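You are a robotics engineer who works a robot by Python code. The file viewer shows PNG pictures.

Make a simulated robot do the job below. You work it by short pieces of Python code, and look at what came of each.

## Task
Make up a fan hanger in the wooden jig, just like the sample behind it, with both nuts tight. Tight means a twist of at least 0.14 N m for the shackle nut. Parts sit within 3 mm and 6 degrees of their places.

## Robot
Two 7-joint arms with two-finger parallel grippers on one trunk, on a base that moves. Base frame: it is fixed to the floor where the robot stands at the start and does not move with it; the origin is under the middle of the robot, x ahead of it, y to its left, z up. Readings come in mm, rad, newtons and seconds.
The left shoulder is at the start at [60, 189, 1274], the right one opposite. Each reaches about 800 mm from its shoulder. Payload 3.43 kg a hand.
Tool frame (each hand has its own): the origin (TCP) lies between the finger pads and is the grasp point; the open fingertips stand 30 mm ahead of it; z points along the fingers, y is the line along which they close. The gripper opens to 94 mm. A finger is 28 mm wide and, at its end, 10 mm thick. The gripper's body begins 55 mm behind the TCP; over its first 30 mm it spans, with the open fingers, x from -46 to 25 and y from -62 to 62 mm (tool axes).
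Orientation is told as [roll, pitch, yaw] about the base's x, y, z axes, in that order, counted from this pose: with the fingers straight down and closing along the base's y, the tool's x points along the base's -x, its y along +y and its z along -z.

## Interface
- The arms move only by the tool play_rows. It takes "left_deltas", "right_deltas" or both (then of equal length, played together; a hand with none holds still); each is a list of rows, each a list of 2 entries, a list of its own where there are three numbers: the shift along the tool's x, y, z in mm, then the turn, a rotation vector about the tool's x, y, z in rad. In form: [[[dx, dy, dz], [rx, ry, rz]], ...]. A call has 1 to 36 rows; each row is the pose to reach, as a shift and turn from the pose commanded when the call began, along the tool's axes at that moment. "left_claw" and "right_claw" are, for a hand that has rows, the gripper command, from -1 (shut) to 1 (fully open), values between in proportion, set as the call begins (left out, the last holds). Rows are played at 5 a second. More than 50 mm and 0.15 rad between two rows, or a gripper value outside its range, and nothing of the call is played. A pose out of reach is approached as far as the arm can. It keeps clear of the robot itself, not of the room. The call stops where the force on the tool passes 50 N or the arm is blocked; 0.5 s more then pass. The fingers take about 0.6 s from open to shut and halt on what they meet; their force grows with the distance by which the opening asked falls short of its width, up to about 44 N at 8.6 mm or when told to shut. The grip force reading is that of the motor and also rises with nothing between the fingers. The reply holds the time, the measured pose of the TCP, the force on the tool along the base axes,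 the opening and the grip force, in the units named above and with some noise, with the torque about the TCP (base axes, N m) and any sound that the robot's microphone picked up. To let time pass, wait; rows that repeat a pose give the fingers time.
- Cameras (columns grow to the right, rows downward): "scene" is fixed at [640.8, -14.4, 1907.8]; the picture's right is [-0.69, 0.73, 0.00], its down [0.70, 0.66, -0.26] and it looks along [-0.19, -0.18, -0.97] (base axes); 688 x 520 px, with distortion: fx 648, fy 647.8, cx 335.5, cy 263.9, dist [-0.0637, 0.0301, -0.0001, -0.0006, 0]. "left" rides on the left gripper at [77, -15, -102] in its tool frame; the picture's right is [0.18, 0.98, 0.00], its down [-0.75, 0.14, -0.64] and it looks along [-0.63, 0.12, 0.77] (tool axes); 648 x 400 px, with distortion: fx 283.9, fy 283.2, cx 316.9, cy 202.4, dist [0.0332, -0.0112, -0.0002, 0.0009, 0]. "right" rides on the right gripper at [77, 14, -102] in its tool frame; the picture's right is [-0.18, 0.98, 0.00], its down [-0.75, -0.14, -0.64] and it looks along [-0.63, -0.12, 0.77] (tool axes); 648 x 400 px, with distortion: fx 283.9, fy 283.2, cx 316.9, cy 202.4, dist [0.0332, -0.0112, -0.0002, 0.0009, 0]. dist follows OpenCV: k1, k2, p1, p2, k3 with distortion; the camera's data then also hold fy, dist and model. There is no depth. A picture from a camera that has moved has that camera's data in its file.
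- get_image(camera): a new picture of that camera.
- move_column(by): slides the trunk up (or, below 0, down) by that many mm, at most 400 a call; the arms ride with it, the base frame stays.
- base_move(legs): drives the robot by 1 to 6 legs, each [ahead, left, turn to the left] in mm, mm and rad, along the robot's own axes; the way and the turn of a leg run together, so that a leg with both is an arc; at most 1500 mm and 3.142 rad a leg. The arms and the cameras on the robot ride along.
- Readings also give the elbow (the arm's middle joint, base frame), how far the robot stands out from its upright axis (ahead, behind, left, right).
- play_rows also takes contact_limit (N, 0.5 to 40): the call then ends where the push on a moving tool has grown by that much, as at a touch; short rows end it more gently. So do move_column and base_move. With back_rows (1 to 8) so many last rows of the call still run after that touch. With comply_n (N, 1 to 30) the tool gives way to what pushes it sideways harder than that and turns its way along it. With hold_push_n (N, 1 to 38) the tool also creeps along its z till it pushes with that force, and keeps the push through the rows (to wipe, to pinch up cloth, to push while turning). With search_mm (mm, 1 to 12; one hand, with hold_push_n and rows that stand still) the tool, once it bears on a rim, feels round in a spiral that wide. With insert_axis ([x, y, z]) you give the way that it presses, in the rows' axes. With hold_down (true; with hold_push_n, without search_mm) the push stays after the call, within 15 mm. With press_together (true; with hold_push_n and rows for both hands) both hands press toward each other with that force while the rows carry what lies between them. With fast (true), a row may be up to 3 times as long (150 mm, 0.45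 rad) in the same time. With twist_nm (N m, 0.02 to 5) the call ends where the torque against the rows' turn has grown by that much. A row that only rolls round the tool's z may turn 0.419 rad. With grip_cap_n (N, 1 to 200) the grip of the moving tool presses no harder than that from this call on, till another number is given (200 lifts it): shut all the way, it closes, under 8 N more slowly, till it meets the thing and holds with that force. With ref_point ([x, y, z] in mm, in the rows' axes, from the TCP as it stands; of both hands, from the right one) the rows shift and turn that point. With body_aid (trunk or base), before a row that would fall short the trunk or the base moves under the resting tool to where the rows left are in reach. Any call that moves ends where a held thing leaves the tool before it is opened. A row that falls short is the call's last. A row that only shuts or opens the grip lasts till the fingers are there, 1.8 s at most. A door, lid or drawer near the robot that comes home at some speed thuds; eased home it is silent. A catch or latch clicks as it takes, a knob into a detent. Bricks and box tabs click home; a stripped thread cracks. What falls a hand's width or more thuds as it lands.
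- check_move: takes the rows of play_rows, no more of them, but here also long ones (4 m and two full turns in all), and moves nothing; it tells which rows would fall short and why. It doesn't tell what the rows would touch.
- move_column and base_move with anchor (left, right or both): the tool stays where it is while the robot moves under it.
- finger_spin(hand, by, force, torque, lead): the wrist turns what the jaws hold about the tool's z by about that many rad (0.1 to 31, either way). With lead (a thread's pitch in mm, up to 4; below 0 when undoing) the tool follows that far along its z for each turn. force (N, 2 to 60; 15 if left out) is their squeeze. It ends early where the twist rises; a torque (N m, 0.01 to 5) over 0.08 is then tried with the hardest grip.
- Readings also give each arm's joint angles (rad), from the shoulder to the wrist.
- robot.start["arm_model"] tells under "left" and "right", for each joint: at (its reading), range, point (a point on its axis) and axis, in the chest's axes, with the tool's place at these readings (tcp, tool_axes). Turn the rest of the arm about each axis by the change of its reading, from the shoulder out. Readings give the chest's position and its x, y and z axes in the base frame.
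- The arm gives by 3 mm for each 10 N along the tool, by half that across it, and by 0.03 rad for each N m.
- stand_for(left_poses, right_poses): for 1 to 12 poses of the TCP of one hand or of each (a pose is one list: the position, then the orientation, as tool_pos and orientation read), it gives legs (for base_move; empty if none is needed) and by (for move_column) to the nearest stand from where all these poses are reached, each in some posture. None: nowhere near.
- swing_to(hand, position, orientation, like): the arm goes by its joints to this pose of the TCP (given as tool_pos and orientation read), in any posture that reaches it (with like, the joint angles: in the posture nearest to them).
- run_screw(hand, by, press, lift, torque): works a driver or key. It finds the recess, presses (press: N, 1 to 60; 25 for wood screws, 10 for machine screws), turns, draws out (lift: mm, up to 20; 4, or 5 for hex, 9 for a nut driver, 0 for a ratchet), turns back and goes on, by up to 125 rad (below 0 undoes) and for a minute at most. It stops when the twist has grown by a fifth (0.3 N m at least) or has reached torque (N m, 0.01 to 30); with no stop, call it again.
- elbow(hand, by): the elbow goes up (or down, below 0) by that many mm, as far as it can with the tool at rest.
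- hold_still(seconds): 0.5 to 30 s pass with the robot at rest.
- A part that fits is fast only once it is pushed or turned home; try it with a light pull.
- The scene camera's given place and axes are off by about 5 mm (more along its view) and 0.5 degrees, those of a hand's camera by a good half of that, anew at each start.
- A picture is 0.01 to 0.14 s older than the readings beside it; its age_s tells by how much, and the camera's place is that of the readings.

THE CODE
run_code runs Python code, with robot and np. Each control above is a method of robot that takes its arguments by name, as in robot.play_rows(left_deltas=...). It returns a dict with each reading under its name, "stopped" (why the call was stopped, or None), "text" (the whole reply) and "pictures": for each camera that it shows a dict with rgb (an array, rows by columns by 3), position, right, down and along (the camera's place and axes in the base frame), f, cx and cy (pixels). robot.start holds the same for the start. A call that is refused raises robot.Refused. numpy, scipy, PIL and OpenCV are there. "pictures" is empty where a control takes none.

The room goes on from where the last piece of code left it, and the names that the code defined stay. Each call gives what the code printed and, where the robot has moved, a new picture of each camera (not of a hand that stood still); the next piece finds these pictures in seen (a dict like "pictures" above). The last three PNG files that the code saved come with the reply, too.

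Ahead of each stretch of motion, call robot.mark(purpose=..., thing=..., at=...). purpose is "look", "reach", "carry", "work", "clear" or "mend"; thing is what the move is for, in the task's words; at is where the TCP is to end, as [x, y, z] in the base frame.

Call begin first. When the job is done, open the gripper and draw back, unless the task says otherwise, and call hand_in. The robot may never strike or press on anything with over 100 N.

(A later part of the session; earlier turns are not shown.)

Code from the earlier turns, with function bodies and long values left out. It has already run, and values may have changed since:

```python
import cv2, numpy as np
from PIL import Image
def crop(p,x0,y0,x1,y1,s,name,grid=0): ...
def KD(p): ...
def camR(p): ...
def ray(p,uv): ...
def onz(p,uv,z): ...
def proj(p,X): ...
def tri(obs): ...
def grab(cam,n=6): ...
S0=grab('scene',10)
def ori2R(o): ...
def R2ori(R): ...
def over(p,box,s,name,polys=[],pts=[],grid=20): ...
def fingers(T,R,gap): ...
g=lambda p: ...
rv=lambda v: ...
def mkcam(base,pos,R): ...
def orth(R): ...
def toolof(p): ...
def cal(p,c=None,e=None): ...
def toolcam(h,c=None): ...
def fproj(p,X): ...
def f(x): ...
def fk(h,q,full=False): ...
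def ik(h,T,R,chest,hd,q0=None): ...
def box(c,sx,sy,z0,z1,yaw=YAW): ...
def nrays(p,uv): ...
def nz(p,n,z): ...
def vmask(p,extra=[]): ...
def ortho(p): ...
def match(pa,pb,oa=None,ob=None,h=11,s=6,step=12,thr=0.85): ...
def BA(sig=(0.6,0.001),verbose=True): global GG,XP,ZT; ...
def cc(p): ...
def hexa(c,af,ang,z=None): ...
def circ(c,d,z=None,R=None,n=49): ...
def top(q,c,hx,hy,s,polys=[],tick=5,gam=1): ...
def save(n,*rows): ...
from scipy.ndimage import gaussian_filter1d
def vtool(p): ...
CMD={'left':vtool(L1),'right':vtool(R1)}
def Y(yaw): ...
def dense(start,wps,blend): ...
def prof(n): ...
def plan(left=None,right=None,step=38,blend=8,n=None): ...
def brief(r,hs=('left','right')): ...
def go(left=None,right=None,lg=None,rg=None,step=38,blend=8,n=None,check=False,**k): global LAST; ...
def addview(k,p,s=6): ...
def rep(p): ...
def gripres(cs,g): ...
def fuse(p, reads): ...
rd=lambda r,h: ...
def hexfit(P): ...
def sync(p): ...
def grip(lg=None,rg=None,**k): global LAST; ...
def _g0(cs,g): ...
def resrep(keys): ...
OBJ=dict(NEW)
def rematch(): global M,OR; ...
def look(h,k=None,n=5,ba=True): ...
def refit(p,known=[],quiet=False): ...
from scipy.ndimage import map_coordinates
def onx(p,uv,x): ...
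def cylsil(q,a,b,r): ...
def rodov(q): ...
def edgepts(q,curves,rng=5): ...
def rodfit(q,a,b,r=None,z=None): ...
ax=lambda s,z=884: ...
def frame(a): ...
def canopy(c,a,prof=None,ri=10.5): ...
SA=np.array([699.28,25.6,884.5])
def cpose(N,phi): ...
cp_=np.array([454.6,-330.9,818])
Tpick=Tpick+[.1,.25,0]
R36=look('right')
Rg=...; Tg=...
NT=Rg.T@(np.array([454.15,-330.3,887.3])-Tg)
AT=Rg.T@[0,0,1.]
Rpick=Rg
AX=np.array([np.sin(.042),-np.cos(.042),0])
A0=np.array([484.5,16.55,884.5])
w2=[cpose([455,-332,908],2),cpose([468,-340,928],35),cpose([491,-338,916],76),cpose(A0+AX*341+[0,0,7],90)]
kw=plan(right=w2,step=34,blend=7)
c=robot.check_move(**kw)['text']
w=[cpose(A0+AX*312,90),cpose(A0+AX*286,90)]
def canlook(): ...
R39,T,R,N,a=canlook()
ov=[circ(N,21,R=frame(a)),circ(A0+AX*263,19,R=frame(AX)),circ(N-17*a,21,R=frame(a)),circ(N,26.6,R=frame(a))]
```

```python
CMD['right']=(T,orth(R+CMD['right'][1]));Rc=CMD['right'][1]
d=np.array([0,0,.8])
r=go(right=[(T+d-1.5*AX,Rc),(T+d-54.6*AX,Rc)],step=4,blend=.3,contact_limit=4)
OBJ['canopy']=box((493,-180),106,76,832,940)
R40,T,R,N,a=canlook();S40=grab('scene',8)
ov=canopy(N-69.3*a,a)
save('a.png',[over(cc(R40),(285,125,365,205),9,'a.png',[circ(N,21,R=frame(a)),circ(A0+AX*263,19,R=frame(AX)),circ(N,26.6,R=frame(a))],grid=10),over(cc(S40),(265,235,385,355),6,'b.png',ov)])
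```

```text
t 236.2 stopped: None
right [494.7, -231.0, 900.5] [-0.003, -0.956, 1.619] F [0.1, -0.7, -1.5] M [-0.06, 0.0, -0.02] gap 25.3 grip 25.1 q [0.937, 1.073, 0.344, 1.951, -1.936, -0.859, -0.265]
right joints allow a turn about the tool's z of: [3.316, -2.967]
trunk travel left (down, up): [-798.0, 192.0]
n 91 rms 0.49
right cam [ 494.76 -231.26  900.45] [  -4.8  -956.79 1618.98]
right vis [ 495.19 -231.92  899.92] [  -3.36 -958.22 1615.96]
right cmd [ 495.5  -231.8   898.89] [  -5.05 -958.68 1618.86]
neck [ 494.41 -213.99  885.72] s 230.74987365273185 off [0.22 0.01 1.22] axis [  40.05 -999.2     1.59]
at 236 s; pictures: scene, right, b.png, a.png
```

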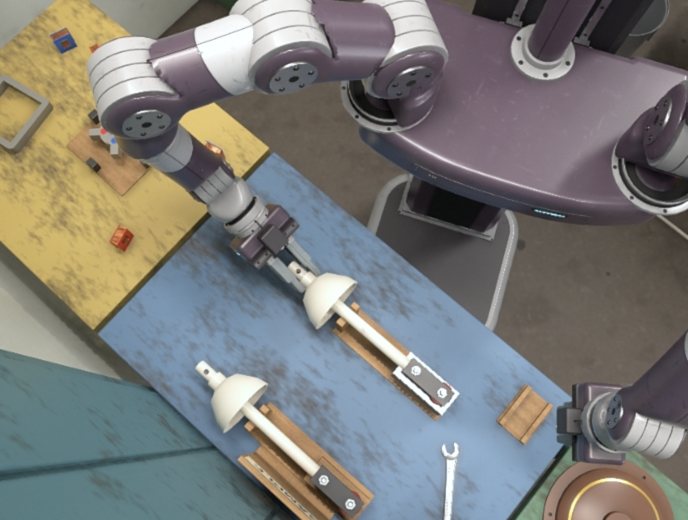

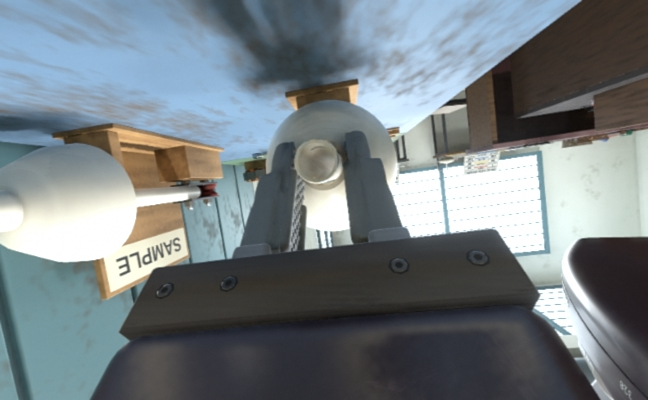

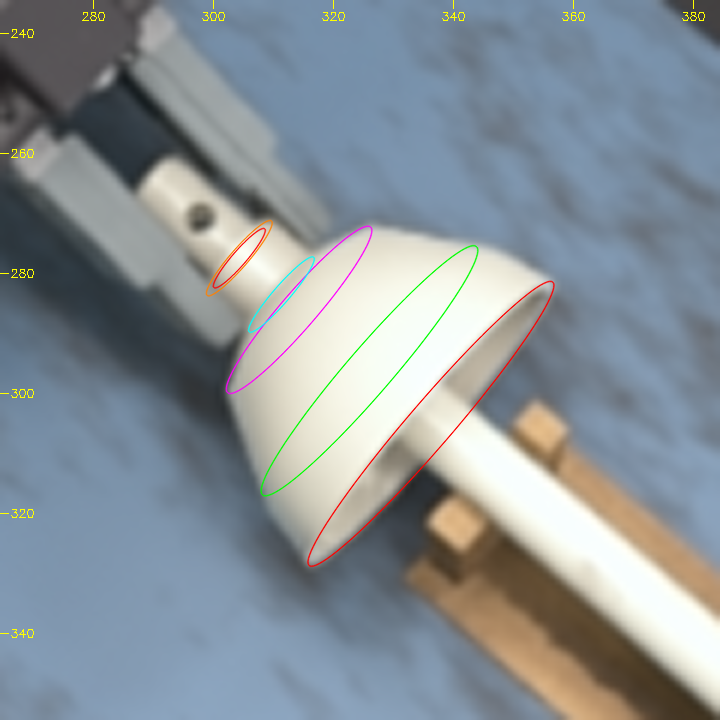

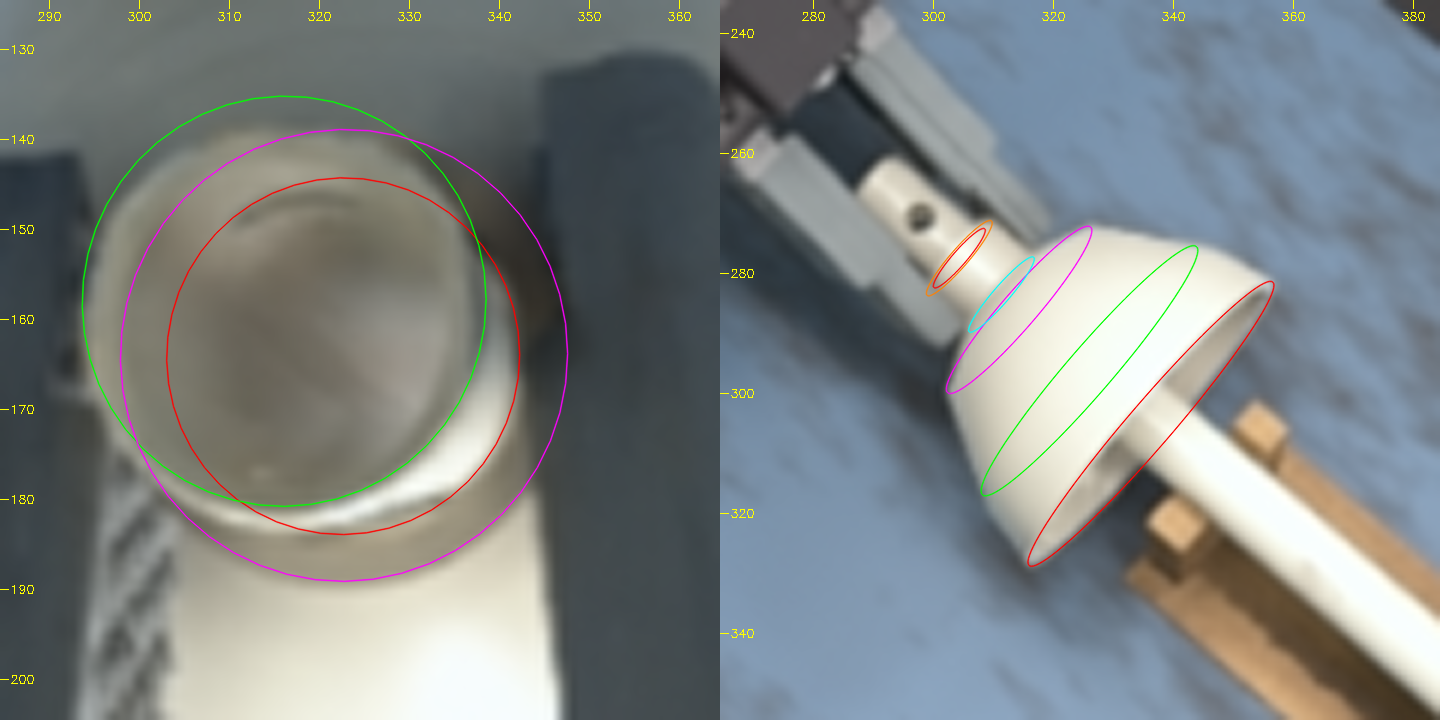

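```python
def strip(q,A,yaw,z,s0,s1,w,sc):
    ax=np.array([np.sin(yaw),-np.cos(yaw),0]);lt=np.array([np.cos(yaw),np.sin(yaw),0])
    gs,gl=np.meshgrid(s1-np.arange(int((s1-s0)*sc))/sc,np.arange(int(2*w*sc))/sc-w)
    P=np.r_[A[:2],z]+gs.ravel()[:,None]*ax+gl.ravel()[:,None]*lt
    uv=fproj(q,P).astype(np.float32).reshape(*gs.shape,2)
    o=np.ascontiguousarray(cv2.remap(q['rgb'].astype(np.float32),uv[...,0],uv[...,1],cv2.INTER_CUBIC).clip(0,255)).astype(np.uint8)
    for s in range(int(np.ceil(s0/10)*10),int(s1),10):
        X=int((s1-s)*sc);cv2.line(o,(X,0),(X,8),(255,255,0),1);cv2.putText(o,str(s),(X-12,20),0,.35,(255,255,0),1)
    return o
a_=strip(cc(S40),A0,.042,884.5,125,275,55,8);b_=strip(cc(S40),SA,.041,884.5,125,275,55,8)
save('a.png',[a_[:440]],[b_[440:]],[b_[:440]],[a_[440:]])
def silfit(q,A,yaw,z=884.5):
    ax=np.array([np.sin(yaw),-np.cos(yaw),0]);lt=np.array([np.cos(yaw),np.sin(yaw),0]);g=q['rgb'][...,0];out=[]
    for l,s0,s1 in[(22,202,222),(37,185,206),(35,150,172),(-22,202,222),(-37,185,206),(-35,150,172),(0,255,270)]:
        s=np.arange(s0,s1,.1);pr=map_coordinates(g,fproj(q,np.r_[A[:2],z]+s[:,None]*ax+l*lt)[:,::-1].T,order=3)
        out.append(s[np.abs(gaussian_filter1d(pr,10,order=1)).argmax()])
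    return np.array(out)
print(silfit(cc(S40),A0,.042),silfit(cc(S40),SA,.041))
```

```text
[212.6 196.3 157.6 213.5 199.  166.4 265.1] [212.6 197.1 157.7 212.1 194.1 165.7 265. ]
at 236 s; pictures: a.png
```

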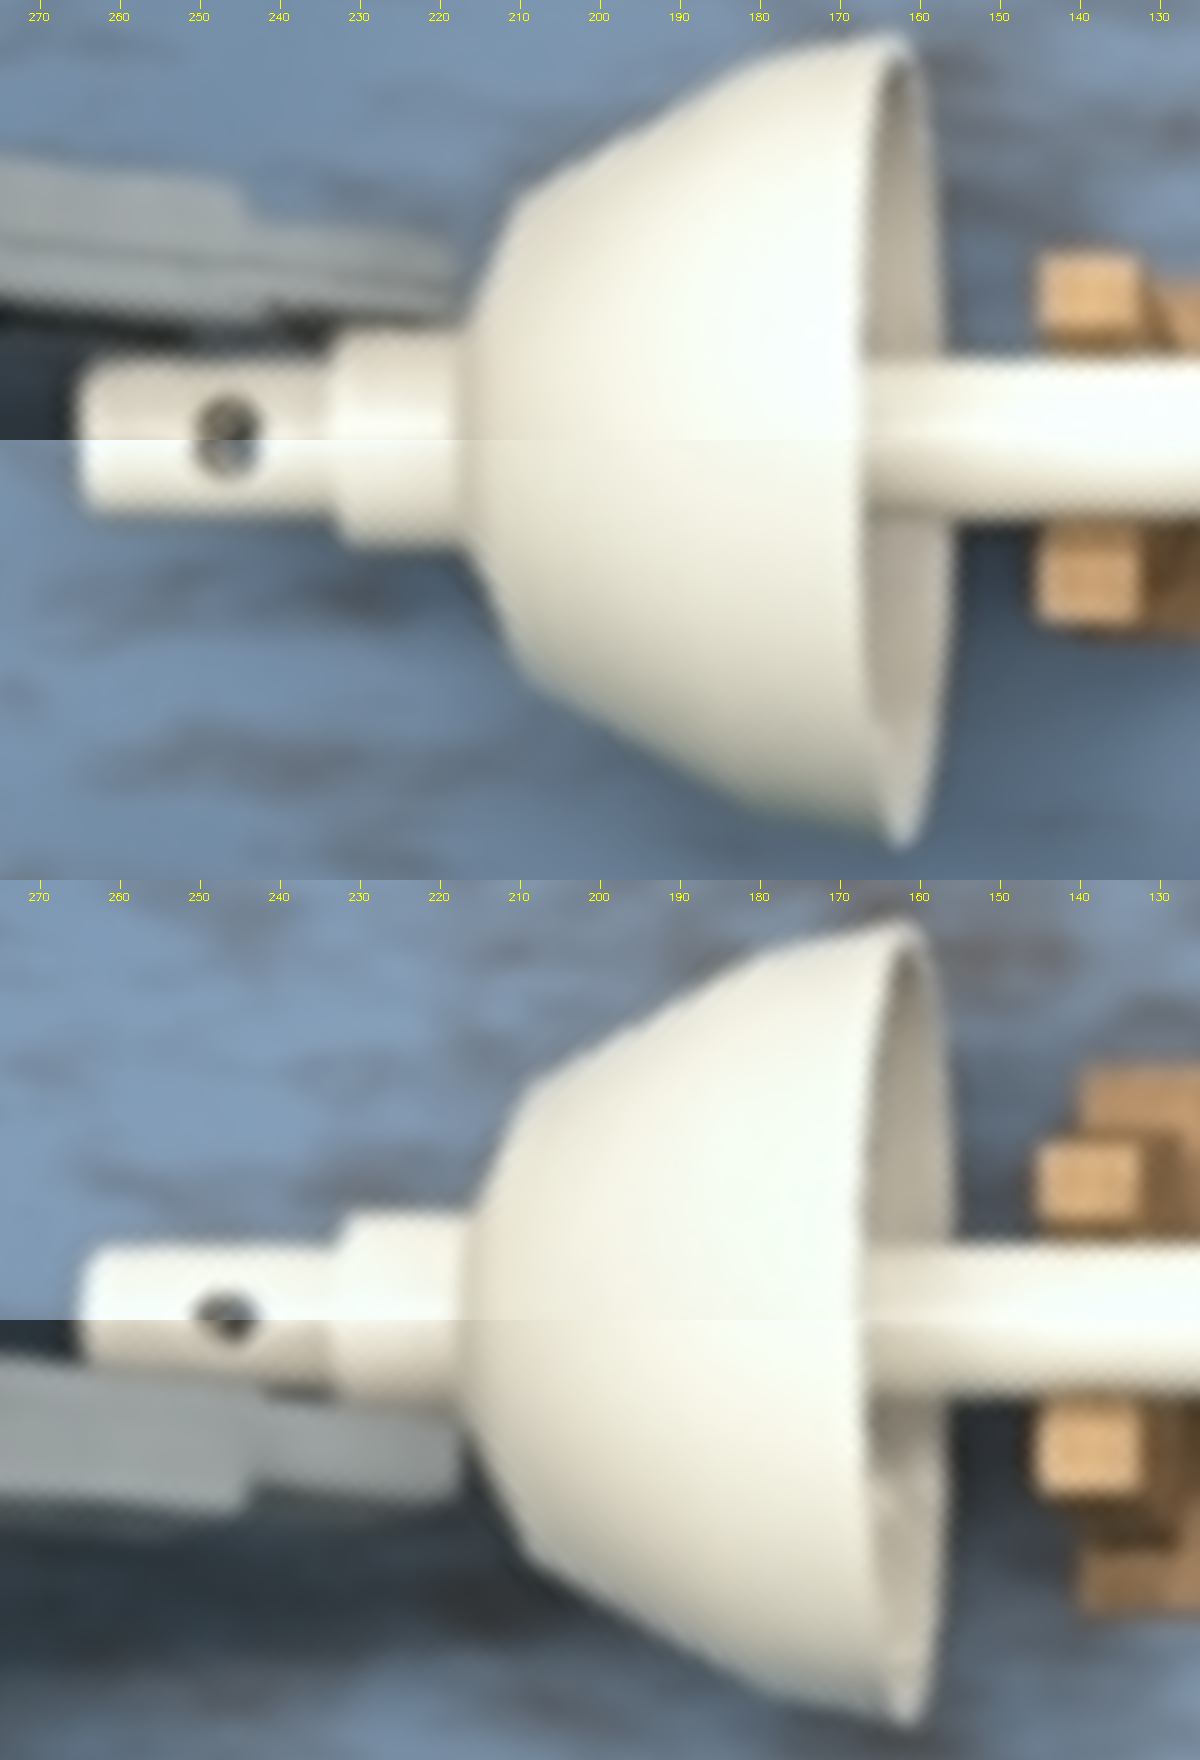

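```python
CMD['right']=(T,orth(R+CMD['right'][1]));Rc=CMD['right'][1]
robot.mark(purpose='clear',thing='canopy',at=(T+[0,0,-1.2]).tolist())
r=go(right=[(T+[0,0,-1.2]-.3*AX,Rc)],rg=48,n=1)
R41=look('right');S41=grab('scene',8)
a_=strip(cc(S41),A0,.042,884.5,-85,275,55,4);b_=strip(cc(S41),SA,.041,884.5,-85,275,55,4)
save('a.png',[a_],[b_])
print(silfit(cc(S41),A0,.042),silfit(cc(S41),SA,.041))
over(cc(R41),(230,70,420,250),5,'b.png',canopy(A0+AX*161.2,AX)+[circ(A0+AX*263,19,R=frame(AX))])
```

```text
t 237.0 stopped: None
right [494.1, -230.7, 899.1] [-0.007, -0.959, 1.621] F [0.2, -0.3, 0.3] M [0.02, -0.01, 0.03] gap 48.3 grip 0.0 q [0.939, 1.08, 0.346, 1.944, -1.937, -0.86, -0.267]
right joints allow a turn about the tool's z of: [3.316, -2.967]
trunk travel left (down, up): [-798.0, 192.0]
n 72 rms 0.51
right cam [ 494.6  -230.77  898.98] [  -6.78 -960.07 1620.01]
right vis [ 495.35 -231.73  898.65] [  -5.69 -961.3  1618.61]
right cmd [ 495.18 -231.62  898.72] [  -4.21 -958.45 1617.41]
[212.1 196.1 159.5 213.1 199.  164.3 264.7] [212.6 197.1 157.7 212.1 194.2 165.7 265. ]
at 237 s; pictures: scene, right, a.png, b.png
```

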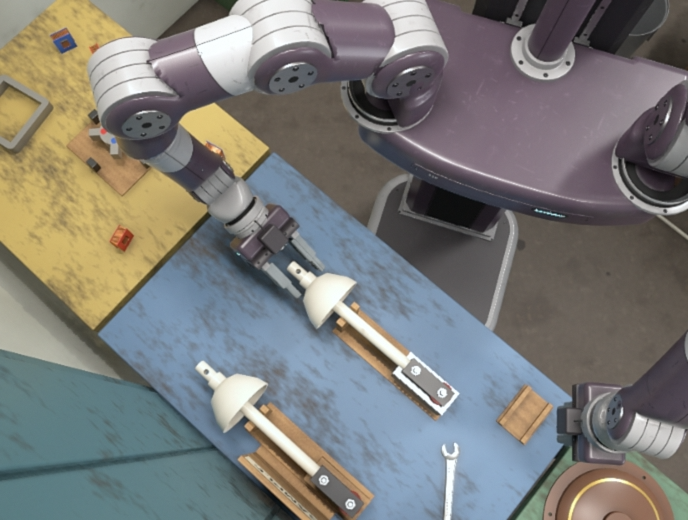

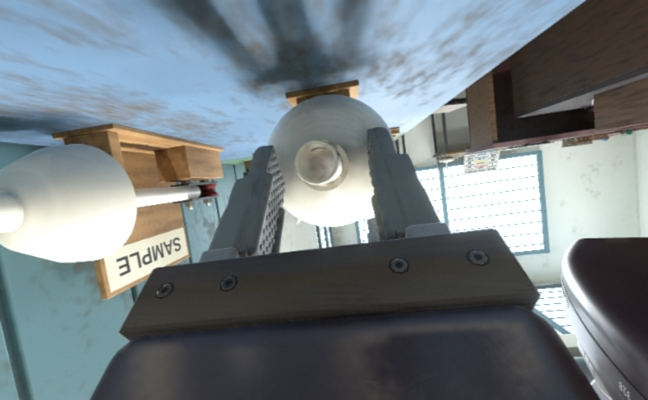

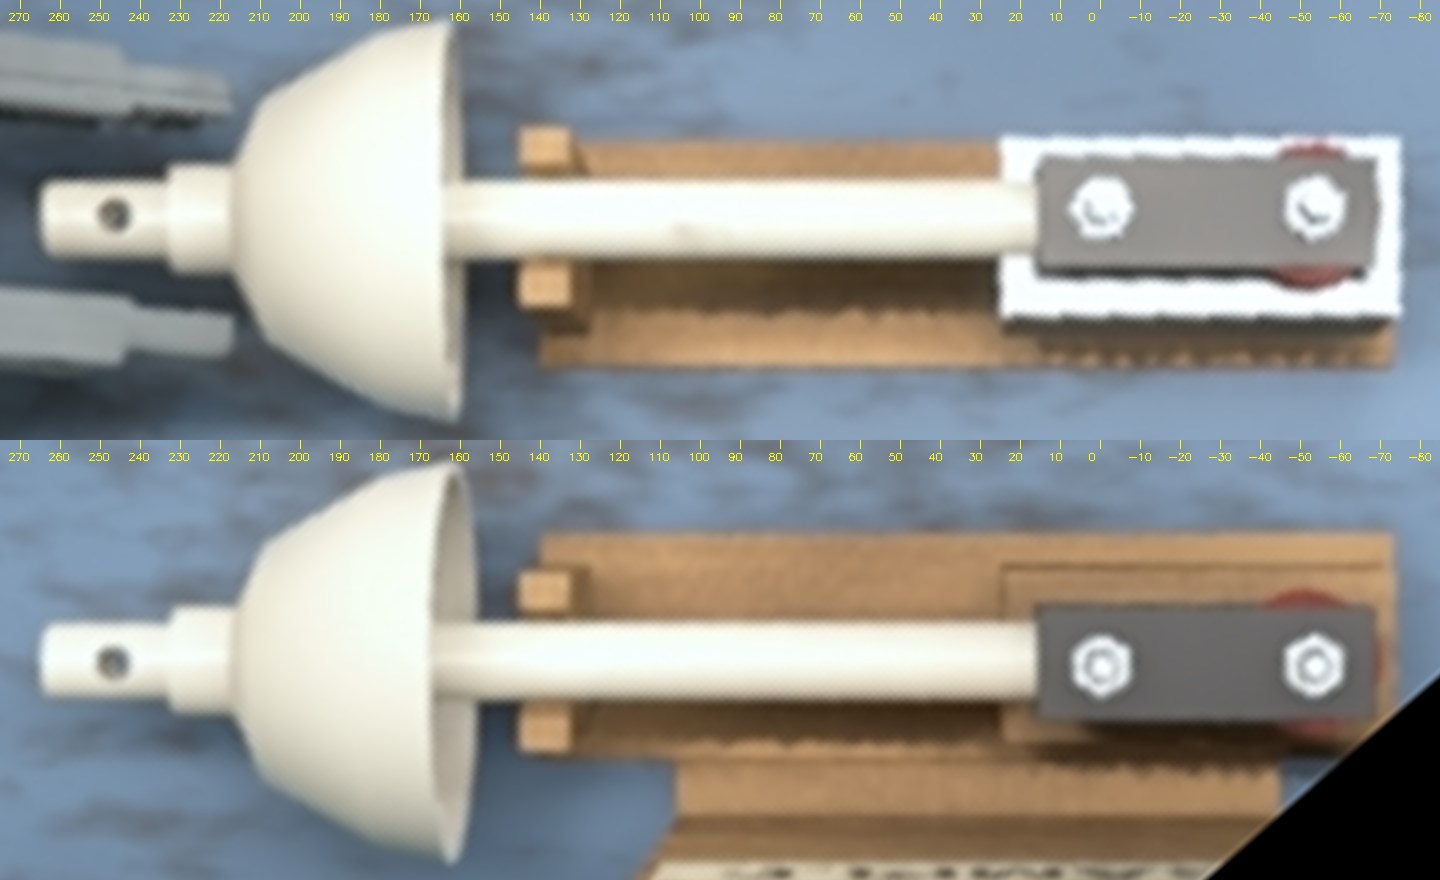

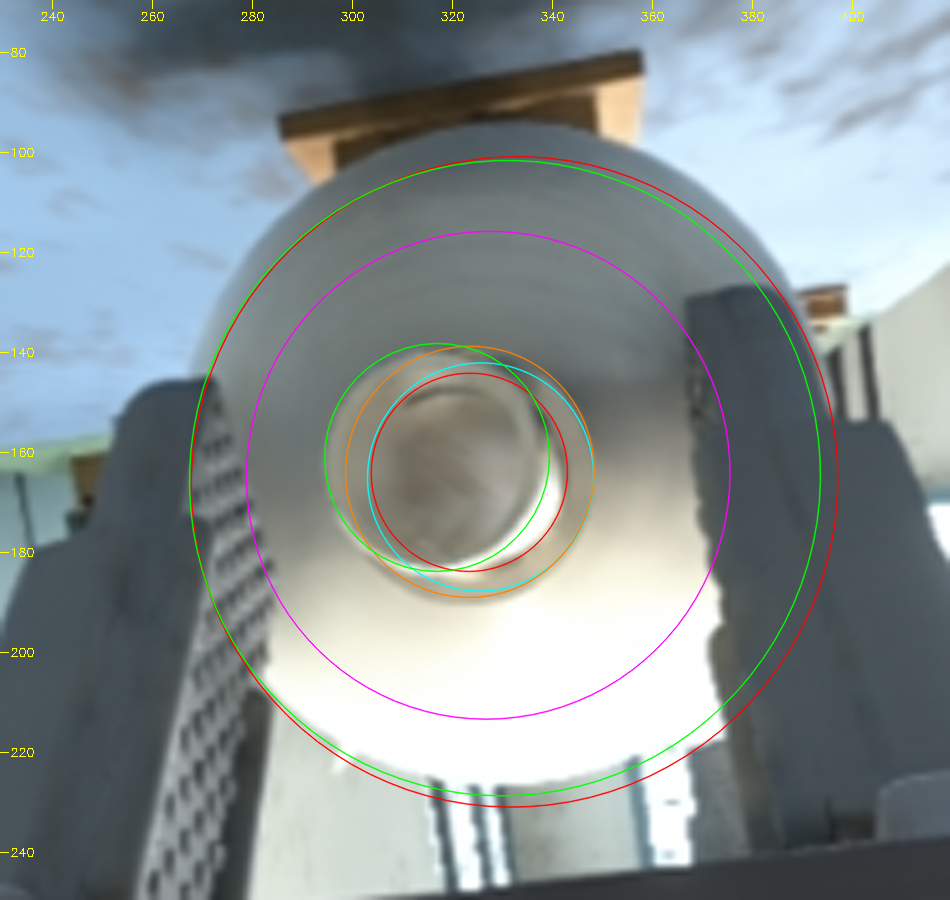

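```python
T,R=vtool(R41);CMD['right']=(T,R)
robot.mark(purpose='clear',thing='fan hanger',at=(T+[0,-85,135]).tolist())
r=go([CMD['left']],[(T-40*R[:,2],R),(T+[0,-85,135],rv([-.4,0,0])@R)],lg=94,rg=94,step=30,blend=8)
R42=look('right');S42=grab('scene',8)
print(silfit(cc(S42),A0,.042),silfit(cc(S42),SA,.041))
save('a.png',[strip(cc(S42),A0,.042,884.5,-85,275,55,4)],[strip(cc(S42),SA,.041,884.5,-85,275,55,4)])
g0=S0['rgb'];g1=S42['rgb']*np.median(g0[380:500,20:150])/np.median(S42['rgb'][380:500,20:150])
Image.fromarray(cv2.resize((np.abs(g1-g0)*3).clip(0,255).astype(np.uint8),None,fx=2,fy=2)).save('b.png')
```

```text
t 239.8 stopped: None
left [408.4, 219.2, 1020.0] [0.002, -0.002, -0.9] F [1.1, 0.6, -0.5] M [0.0, 0.0, 0.0] gap 93.6 grip 0.1 q [-0.003, 0.302, 0.588, 1.778, 0.009, 0.469, -1.353]
right [495.4, -315.3, 1034.0] [0.014, -0.559, 1.603] F [0.5, 0.0, 0.2] M [-0.03, -0.01, 0.03] gap 94.0 grip 0.0 q [1.018, 0.524, 0.133, 2.3, -2.388, -0.681, 0.258]
left joints allow a turn about the tool's z of: [1.571, -4.363]
right joints allow a turn about the tool's z of: [2.618, -3.316]
trunk travel left (down, up): [-798.0, 192.0]
n 363 rms 0.38
right cam [ 495.33 -315.81 1033.51] [  13.01 -559.06 1602.84]
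right vis [ 495.63 -317.16 1033.24] [  13.24 -561.04 1601.38]
right cmd [ 495.35 -316.73 1033.65] [  16.3  -561.6  1603.13]
[212.2 195.9 159.5 213.1 199.  164.3 264.7] [212.6 197.  157.7 212.2 194.2 165.7 265. ]
at 240 s; pictures: scene, right, left, a.png, b.png
```

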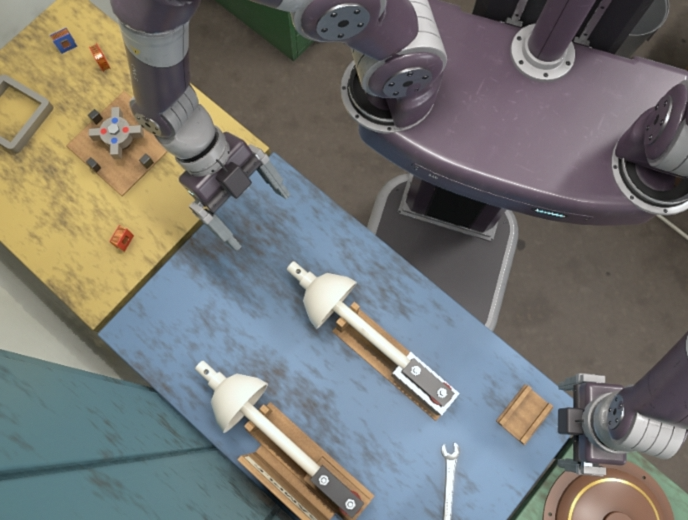

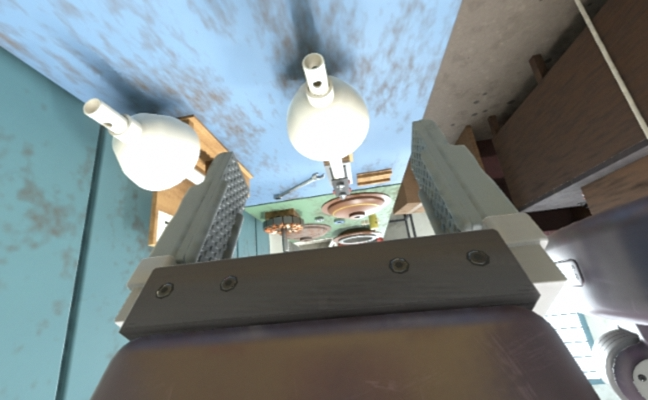

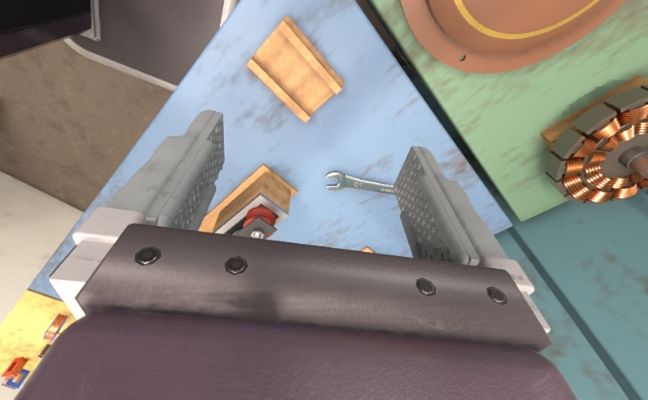

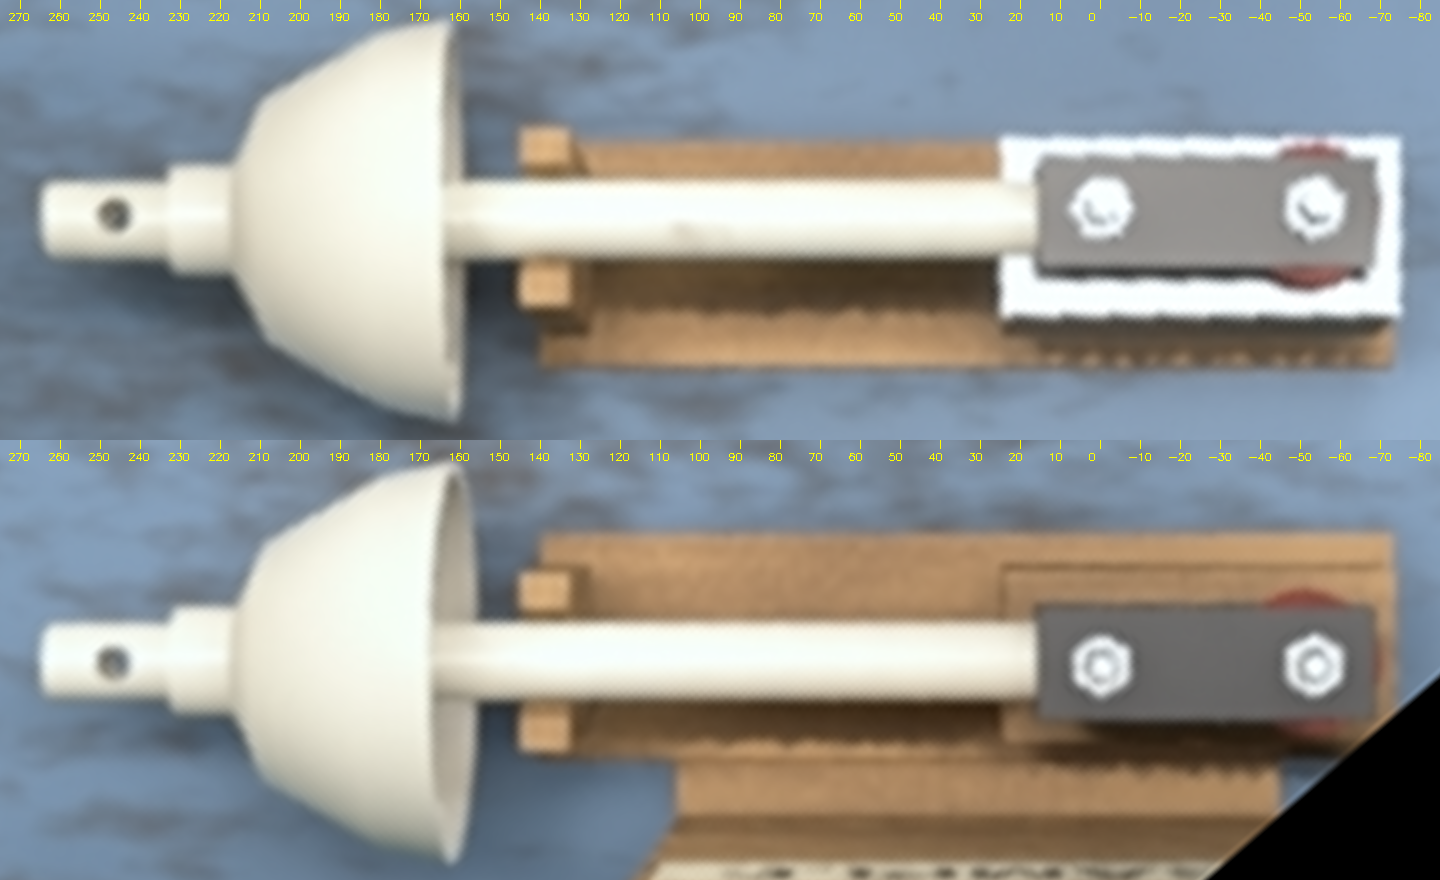

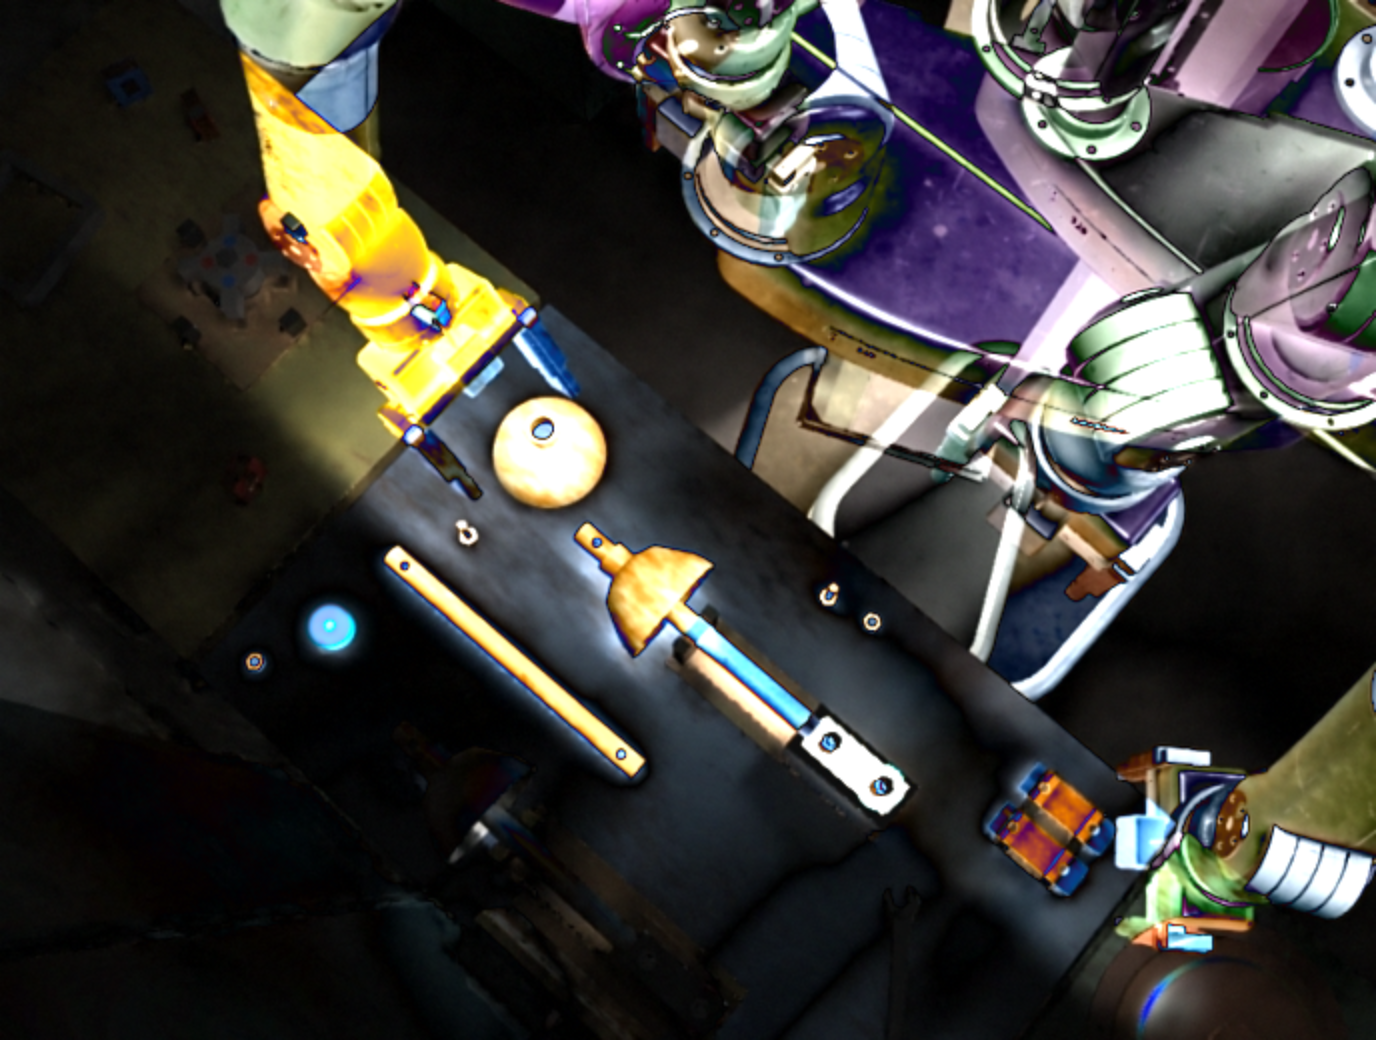

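Request:
hand_in()

```text
Handed in.
```

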